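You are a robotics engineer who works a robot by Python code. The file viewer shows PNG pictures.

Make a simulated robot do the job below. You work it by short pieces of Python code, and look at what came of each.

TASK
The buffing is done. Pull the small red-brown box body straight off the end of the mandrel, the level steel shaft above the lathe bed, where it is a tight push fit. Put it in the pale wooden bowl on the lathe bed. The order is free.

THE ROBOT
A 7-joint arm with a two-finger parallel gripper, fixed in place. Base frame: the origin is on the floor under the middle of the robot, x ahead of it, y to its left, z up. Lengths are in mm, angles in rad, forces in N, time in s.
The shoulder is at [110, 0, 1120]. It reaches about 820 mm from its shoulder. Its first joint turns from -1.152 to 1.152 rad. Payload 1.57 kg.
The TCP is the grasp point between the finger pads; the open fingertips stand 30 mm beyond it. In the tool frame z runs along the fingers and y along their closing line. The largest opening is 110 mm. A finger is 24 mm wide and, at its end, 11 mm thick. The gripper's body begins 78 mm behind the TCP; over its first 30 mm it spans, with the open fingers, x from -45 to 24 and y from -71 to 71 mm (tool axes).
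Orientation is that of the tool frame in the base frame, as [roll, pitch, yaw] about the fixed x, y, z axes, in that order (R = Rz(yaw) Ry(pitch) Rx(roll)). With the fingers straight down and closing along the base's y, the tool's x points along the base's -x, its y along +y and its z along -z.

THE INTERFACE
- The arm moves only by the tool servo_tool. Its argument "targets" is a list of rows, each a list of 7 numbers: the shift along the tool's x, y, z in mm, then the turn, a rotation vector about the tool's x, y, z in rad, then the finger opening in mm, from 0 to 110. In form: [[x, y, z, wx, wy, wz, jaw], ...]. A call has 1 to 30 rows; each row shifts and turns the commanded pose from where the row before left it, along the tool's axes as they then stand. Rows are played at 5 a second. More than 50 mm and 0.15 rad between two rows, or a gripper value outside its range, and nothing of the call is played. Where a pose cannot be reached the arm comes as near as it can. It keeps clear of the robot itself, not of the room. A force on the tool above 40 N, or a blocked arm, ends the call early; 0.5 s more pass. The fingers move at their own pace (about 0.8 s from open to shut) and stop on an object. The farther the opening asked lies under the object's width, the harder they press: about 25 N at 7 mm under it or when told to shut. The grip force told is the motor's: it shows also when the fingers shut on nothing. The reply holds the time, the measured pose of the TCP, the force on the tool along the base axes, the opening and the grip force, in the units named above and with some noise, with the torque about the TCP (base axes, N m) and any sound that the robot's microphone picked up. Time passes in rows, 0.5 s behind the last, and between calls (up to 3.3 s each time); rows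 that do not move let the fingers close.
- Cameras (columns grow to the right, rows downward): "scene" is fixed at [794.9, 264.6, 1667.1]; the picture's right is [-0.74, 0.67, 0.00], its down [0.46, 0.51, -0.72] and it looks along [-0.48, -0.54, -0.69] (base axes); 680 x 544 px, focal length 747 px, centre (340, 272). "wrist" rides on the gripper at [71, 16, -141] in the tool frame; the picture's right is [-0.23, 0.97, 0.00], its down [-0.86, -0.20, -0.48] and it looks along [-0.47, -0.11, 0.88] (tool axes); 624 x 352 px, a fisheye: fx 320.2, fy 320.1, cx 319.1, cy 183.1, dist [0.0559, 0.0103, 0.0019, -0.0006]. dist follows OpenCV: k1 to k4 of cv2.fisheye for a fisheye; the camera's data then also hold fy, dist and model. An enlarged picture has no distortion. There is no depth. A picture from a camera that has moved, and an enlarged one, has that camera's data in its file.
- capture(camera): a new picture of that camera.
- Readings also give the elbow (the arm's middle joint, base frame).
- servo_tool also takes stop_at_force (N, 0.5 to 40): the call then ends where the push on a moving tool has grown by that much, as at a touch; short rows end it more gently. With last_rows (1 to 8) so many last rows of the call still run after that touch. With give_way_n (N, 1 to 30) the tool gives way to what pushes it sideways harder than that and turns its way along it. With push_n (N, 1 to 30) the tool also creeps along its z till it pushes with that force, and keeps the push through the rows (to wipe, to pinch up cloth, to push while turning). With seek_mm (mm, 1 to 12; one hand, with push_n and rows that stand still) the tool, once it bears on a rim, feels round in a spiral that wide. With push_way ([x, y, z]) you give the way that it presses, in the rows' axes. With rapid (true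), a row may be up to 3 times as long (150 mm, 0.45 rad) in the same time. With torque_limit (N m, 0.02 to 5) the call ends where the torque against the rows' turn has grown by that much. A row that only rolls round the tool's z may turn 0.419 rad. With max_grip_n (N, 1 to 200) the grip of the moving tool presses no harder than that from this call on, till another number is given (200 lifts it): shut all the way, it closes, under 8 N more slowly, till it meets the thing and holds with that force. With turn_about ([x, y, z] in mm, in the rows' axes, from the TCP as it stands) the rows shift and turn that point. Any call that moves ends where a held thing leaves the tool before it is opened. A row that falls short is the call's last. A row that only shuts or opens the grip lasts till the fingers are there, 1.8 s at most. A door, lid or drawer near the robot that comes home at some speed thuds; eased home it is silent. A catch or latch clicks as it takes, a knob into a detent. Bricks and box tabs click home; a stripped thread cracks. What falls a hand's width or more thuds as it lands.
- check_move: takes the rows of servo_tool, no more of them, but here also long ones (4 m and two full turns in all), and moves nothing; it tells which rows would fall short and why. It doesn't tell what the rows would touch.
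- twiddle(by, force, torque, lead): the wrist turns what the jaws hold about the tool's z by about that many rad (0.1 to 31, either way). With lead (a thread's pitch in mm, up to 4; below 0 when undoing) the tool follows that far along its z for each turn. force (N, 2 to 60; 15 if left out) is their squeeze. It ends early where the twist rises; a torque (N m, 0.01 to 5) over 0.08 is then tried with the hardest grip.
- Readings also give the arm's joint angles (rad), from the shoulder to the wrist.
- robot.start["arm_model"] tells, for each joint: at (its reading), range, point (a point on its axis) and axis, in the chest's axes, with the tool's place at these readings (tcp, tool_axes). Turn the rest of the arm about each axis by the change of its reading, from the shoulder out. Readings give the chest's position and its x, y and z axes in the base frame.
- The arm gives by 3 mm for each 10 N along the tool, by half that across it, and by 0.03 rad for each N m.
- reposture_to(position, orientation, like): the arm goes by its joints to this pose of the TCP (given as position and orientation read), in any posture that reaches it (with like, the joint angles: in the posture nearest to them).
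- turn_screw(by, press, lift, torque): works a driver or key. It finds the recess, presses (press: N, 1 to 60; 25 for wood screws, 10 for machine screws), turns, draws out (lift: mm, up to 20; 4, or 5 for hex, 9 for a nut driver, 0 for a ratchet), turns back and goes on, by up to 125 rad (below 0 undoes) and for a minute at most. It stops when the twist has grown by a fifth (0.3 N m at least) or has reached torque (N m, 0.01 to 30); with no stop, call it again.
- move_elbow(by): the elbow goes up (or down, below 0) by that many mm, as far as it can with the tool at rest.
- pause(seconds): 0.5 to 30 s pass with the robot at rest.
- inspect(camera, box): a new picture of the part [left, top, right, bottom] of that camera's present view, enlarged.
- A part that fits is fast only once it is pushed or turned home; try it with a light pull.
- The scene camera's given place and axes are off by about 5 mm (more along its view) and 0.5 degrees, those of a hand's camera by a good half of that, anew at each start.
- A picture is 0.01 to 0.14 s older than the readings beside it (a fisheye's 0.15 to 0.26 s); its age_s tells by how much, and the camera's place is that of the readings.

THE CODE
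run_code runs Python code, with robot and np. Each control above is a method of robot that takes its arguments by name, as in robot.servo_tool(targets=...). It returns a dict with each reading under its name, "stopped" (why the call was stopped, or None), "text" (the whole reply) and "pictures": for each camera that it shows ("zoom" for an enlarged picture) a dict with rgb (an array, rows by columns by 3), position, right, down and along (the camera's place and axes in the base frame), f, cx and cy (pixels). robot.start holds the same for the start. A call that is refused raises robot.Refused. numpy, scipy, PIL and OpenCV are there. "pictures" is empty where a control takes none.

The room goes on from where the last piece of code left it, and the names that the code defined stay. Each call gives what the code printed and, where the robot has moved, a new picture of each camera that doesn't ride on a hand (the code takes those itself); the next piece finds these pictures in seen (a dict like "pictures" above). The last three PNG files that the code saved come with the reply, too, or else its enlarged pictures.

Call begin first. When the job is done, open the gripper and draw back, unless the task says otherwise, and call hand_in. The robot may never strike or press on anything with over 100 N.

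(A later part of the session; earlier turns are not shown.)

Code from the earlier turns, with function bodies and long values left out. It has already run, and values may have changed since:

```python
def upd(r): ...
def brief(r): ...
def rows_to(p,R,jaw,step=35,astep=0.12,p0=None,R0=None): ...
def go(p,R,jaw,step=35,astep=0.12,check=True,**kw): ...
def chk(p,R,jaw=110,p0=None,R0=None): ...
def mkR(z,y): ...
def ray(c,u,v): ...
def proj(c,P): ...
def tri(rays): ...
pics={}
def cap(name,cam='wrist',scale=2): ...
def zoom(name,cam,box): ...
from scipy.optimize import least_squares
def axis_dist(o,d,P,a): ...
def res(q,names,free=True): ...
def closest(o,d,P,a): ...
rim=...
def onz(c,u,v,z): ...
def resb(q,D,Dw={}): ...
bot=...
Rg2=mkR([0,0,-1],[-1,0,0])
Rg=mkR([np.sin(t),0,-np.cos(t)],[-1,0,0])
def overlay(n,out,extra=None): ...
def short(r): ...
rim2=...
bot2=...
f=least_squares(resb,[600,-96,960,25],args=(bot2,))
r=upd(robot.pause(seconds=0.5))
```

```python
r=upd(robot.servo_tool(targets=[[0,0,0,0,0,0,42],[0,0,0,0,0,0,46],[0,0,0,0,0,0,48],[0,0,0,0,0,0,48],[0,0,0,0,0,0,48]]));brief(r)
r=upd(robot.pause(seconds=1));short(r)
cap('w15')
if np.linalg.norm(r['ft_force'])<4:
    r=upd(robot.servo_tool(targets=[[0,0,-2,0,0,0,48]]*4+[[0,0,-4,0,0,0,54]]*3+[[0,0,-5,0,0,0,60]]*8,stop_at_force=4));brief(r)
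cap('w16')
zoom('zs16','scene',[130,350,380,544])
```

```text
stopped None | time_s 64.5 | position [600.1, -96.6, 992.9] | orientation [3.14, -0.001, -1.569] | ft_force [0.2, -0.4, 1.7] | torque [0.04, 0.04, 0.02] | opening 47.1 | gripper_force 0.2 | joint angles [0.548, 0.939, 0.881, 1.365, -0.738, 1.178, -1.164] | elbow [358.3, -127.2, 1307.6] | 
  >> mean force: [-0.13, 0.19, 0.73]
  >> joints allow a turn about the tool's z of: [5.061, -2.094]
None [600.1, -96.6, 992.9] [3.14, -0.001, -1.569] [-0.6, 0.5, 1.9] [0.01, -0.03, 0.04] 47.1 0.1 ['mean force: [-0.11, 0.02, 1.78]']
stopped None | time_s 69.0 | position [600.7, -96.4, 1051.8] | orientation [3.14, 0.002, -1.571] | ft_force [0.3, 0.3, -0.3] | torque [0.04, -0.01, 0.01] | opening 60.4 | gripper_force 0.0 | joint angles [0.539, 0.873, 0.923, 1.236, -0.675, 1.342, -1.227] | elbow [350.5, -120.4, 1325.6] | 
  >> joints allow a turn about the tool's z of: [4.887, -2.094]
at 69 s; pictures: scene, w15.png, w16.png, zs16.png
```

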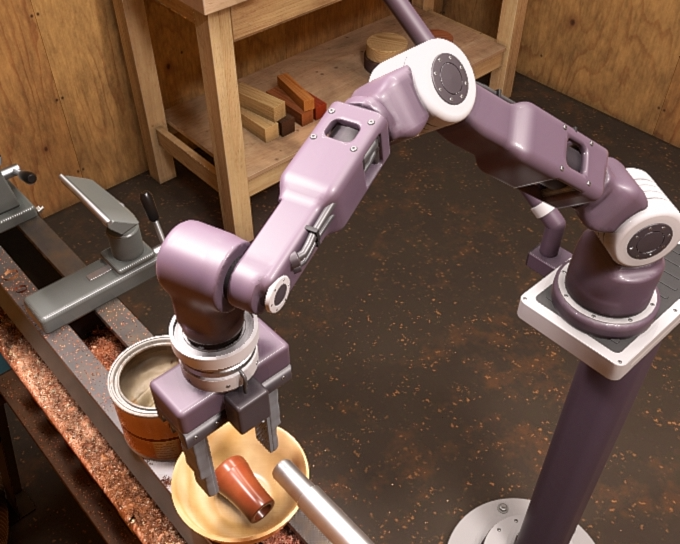

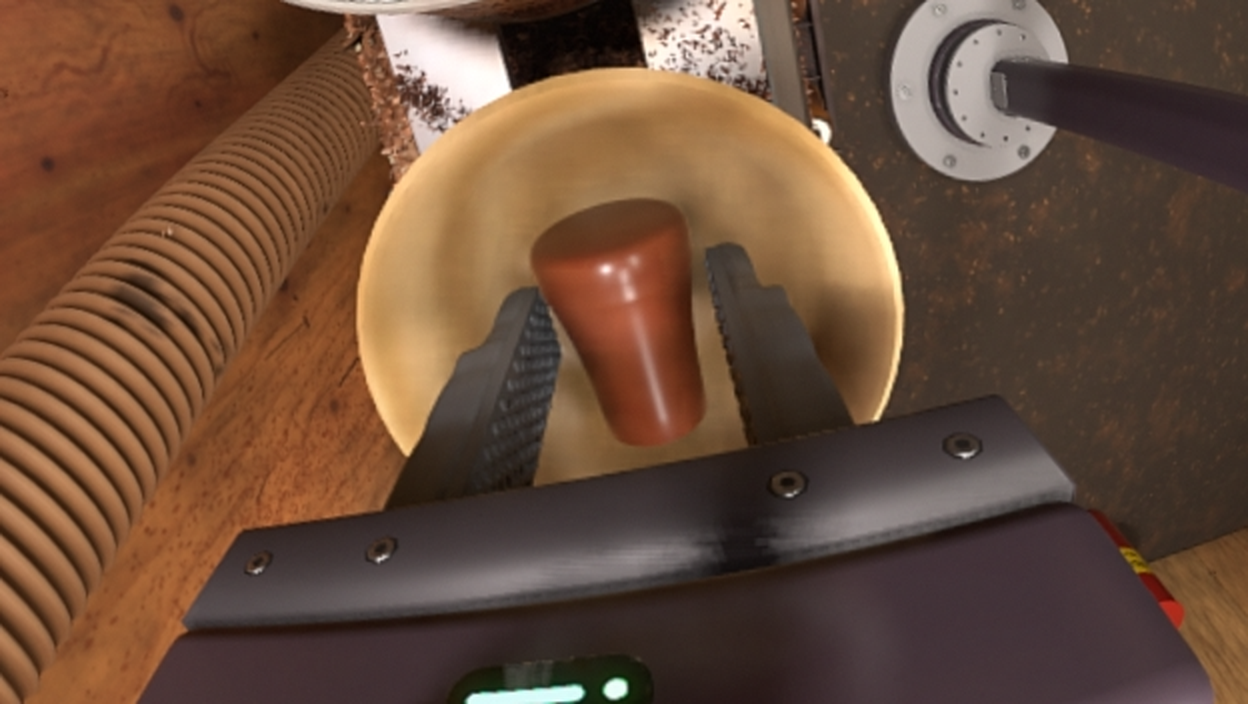

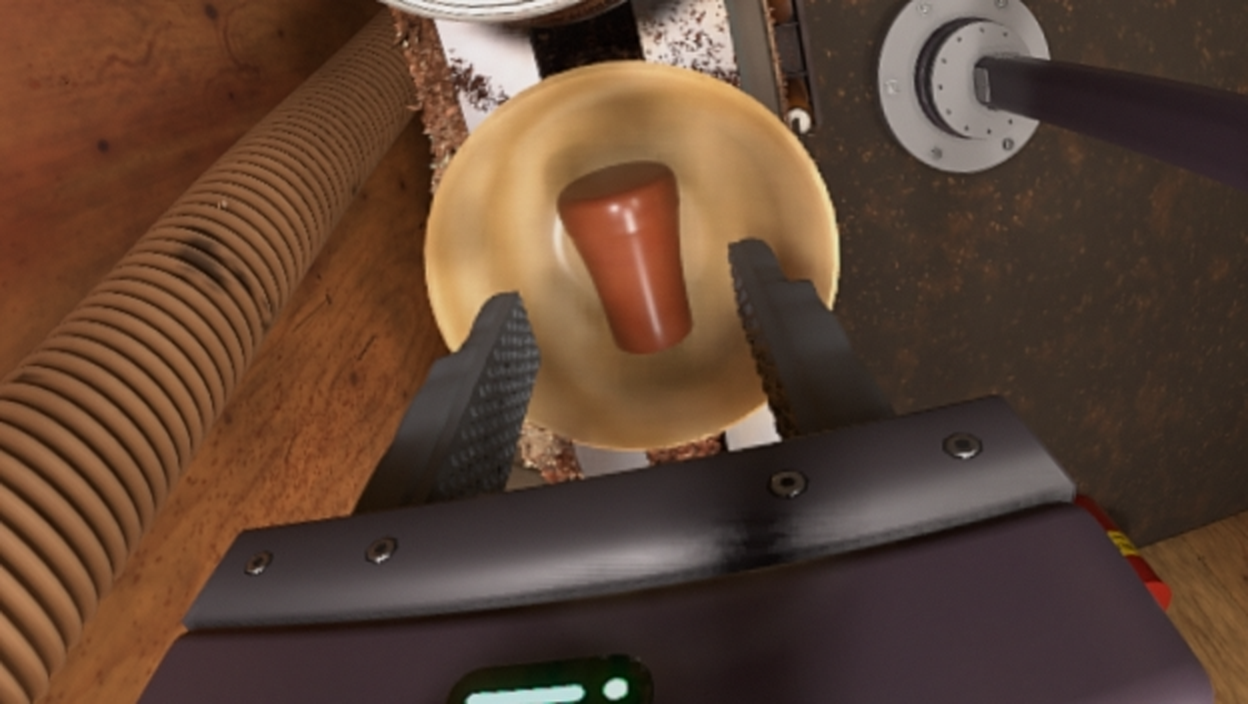

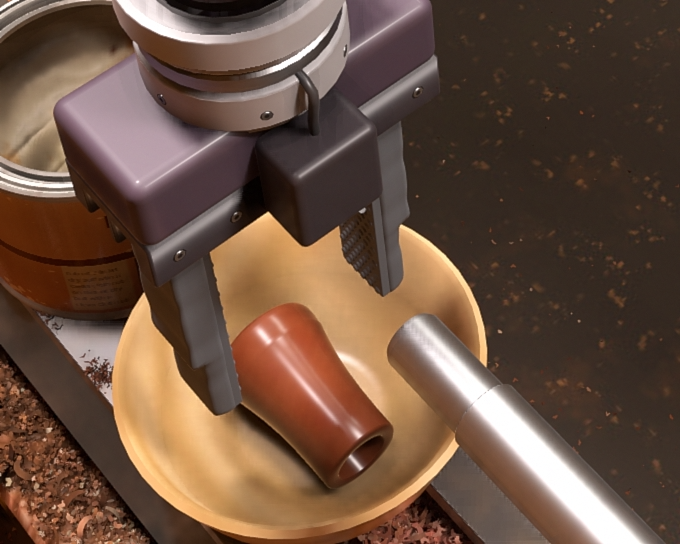

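```python
go([590,-100,1170],Rg,80,step=20)
go([440,-150,1280],Rg,110,step=30)
r=upd(robot.pause(seconds=2));short(r)
zoom('zs17','scene',[130,350,380,544])
```

```text
stopped None | time_s 70.6 | position [588.6, -100.5, 1170.8] | orientation [-2.988, 0.003, -1.571] | ft_force [0.4, -0.4, -0.4] | torque [0.02, -0.04, 0.01] | opening 80.4 | gripper_force 0.1 | joint angles [0.606, 0.667, 0.997, 1.141, -0.583, 1.443, -1.304] | elbow [300.6, -104.7, 1373.9] | 
  >> joints allow a turn about the tool's z of: [4.712, -1.92]
stopped None | time_s 72.6 | position [440.3, -148.4, 1279.6] | orientation [-2.994, 0.001, -1.571] | ft_force [-0.2, -0.2, 0.2] | torque [-0.02, 0.03, 0.0] | opening 110.0 | gripper_force 0.0 | joint angles [0.972, 0.236, 0.885, 1.223, -0.164, 1.616, -1.703] | elbow [181.5, -68.8, 1445.7] | 
  >> joints allow a turn about the tool's z of: [4.887, -1.222]
None [440.3, -148.5, 1279.7] [-2.996, 0.001, -1.573] [0.6, -0.5, -0.1] [0.04, -0.01, -0.02] 110.0 0.2 ['mean force: [-0.15, -0.05, -0.13]']
at 75 s; pictures: scene, zs17.png
```

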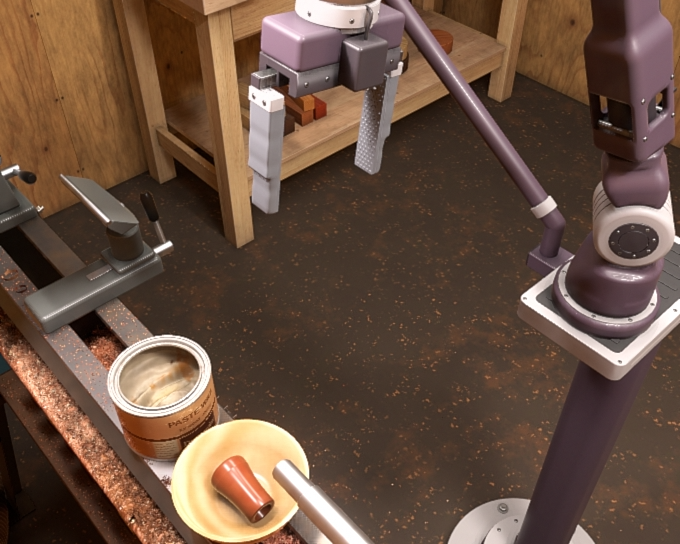

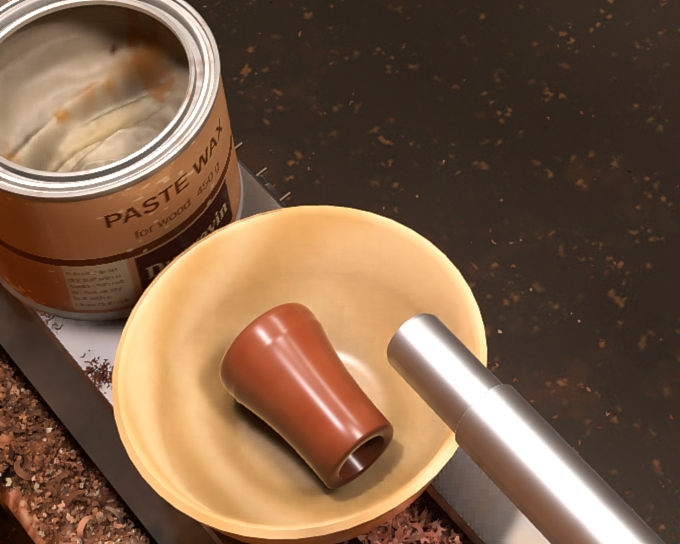

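Request:
hand_in()

```text
Handed in.
```

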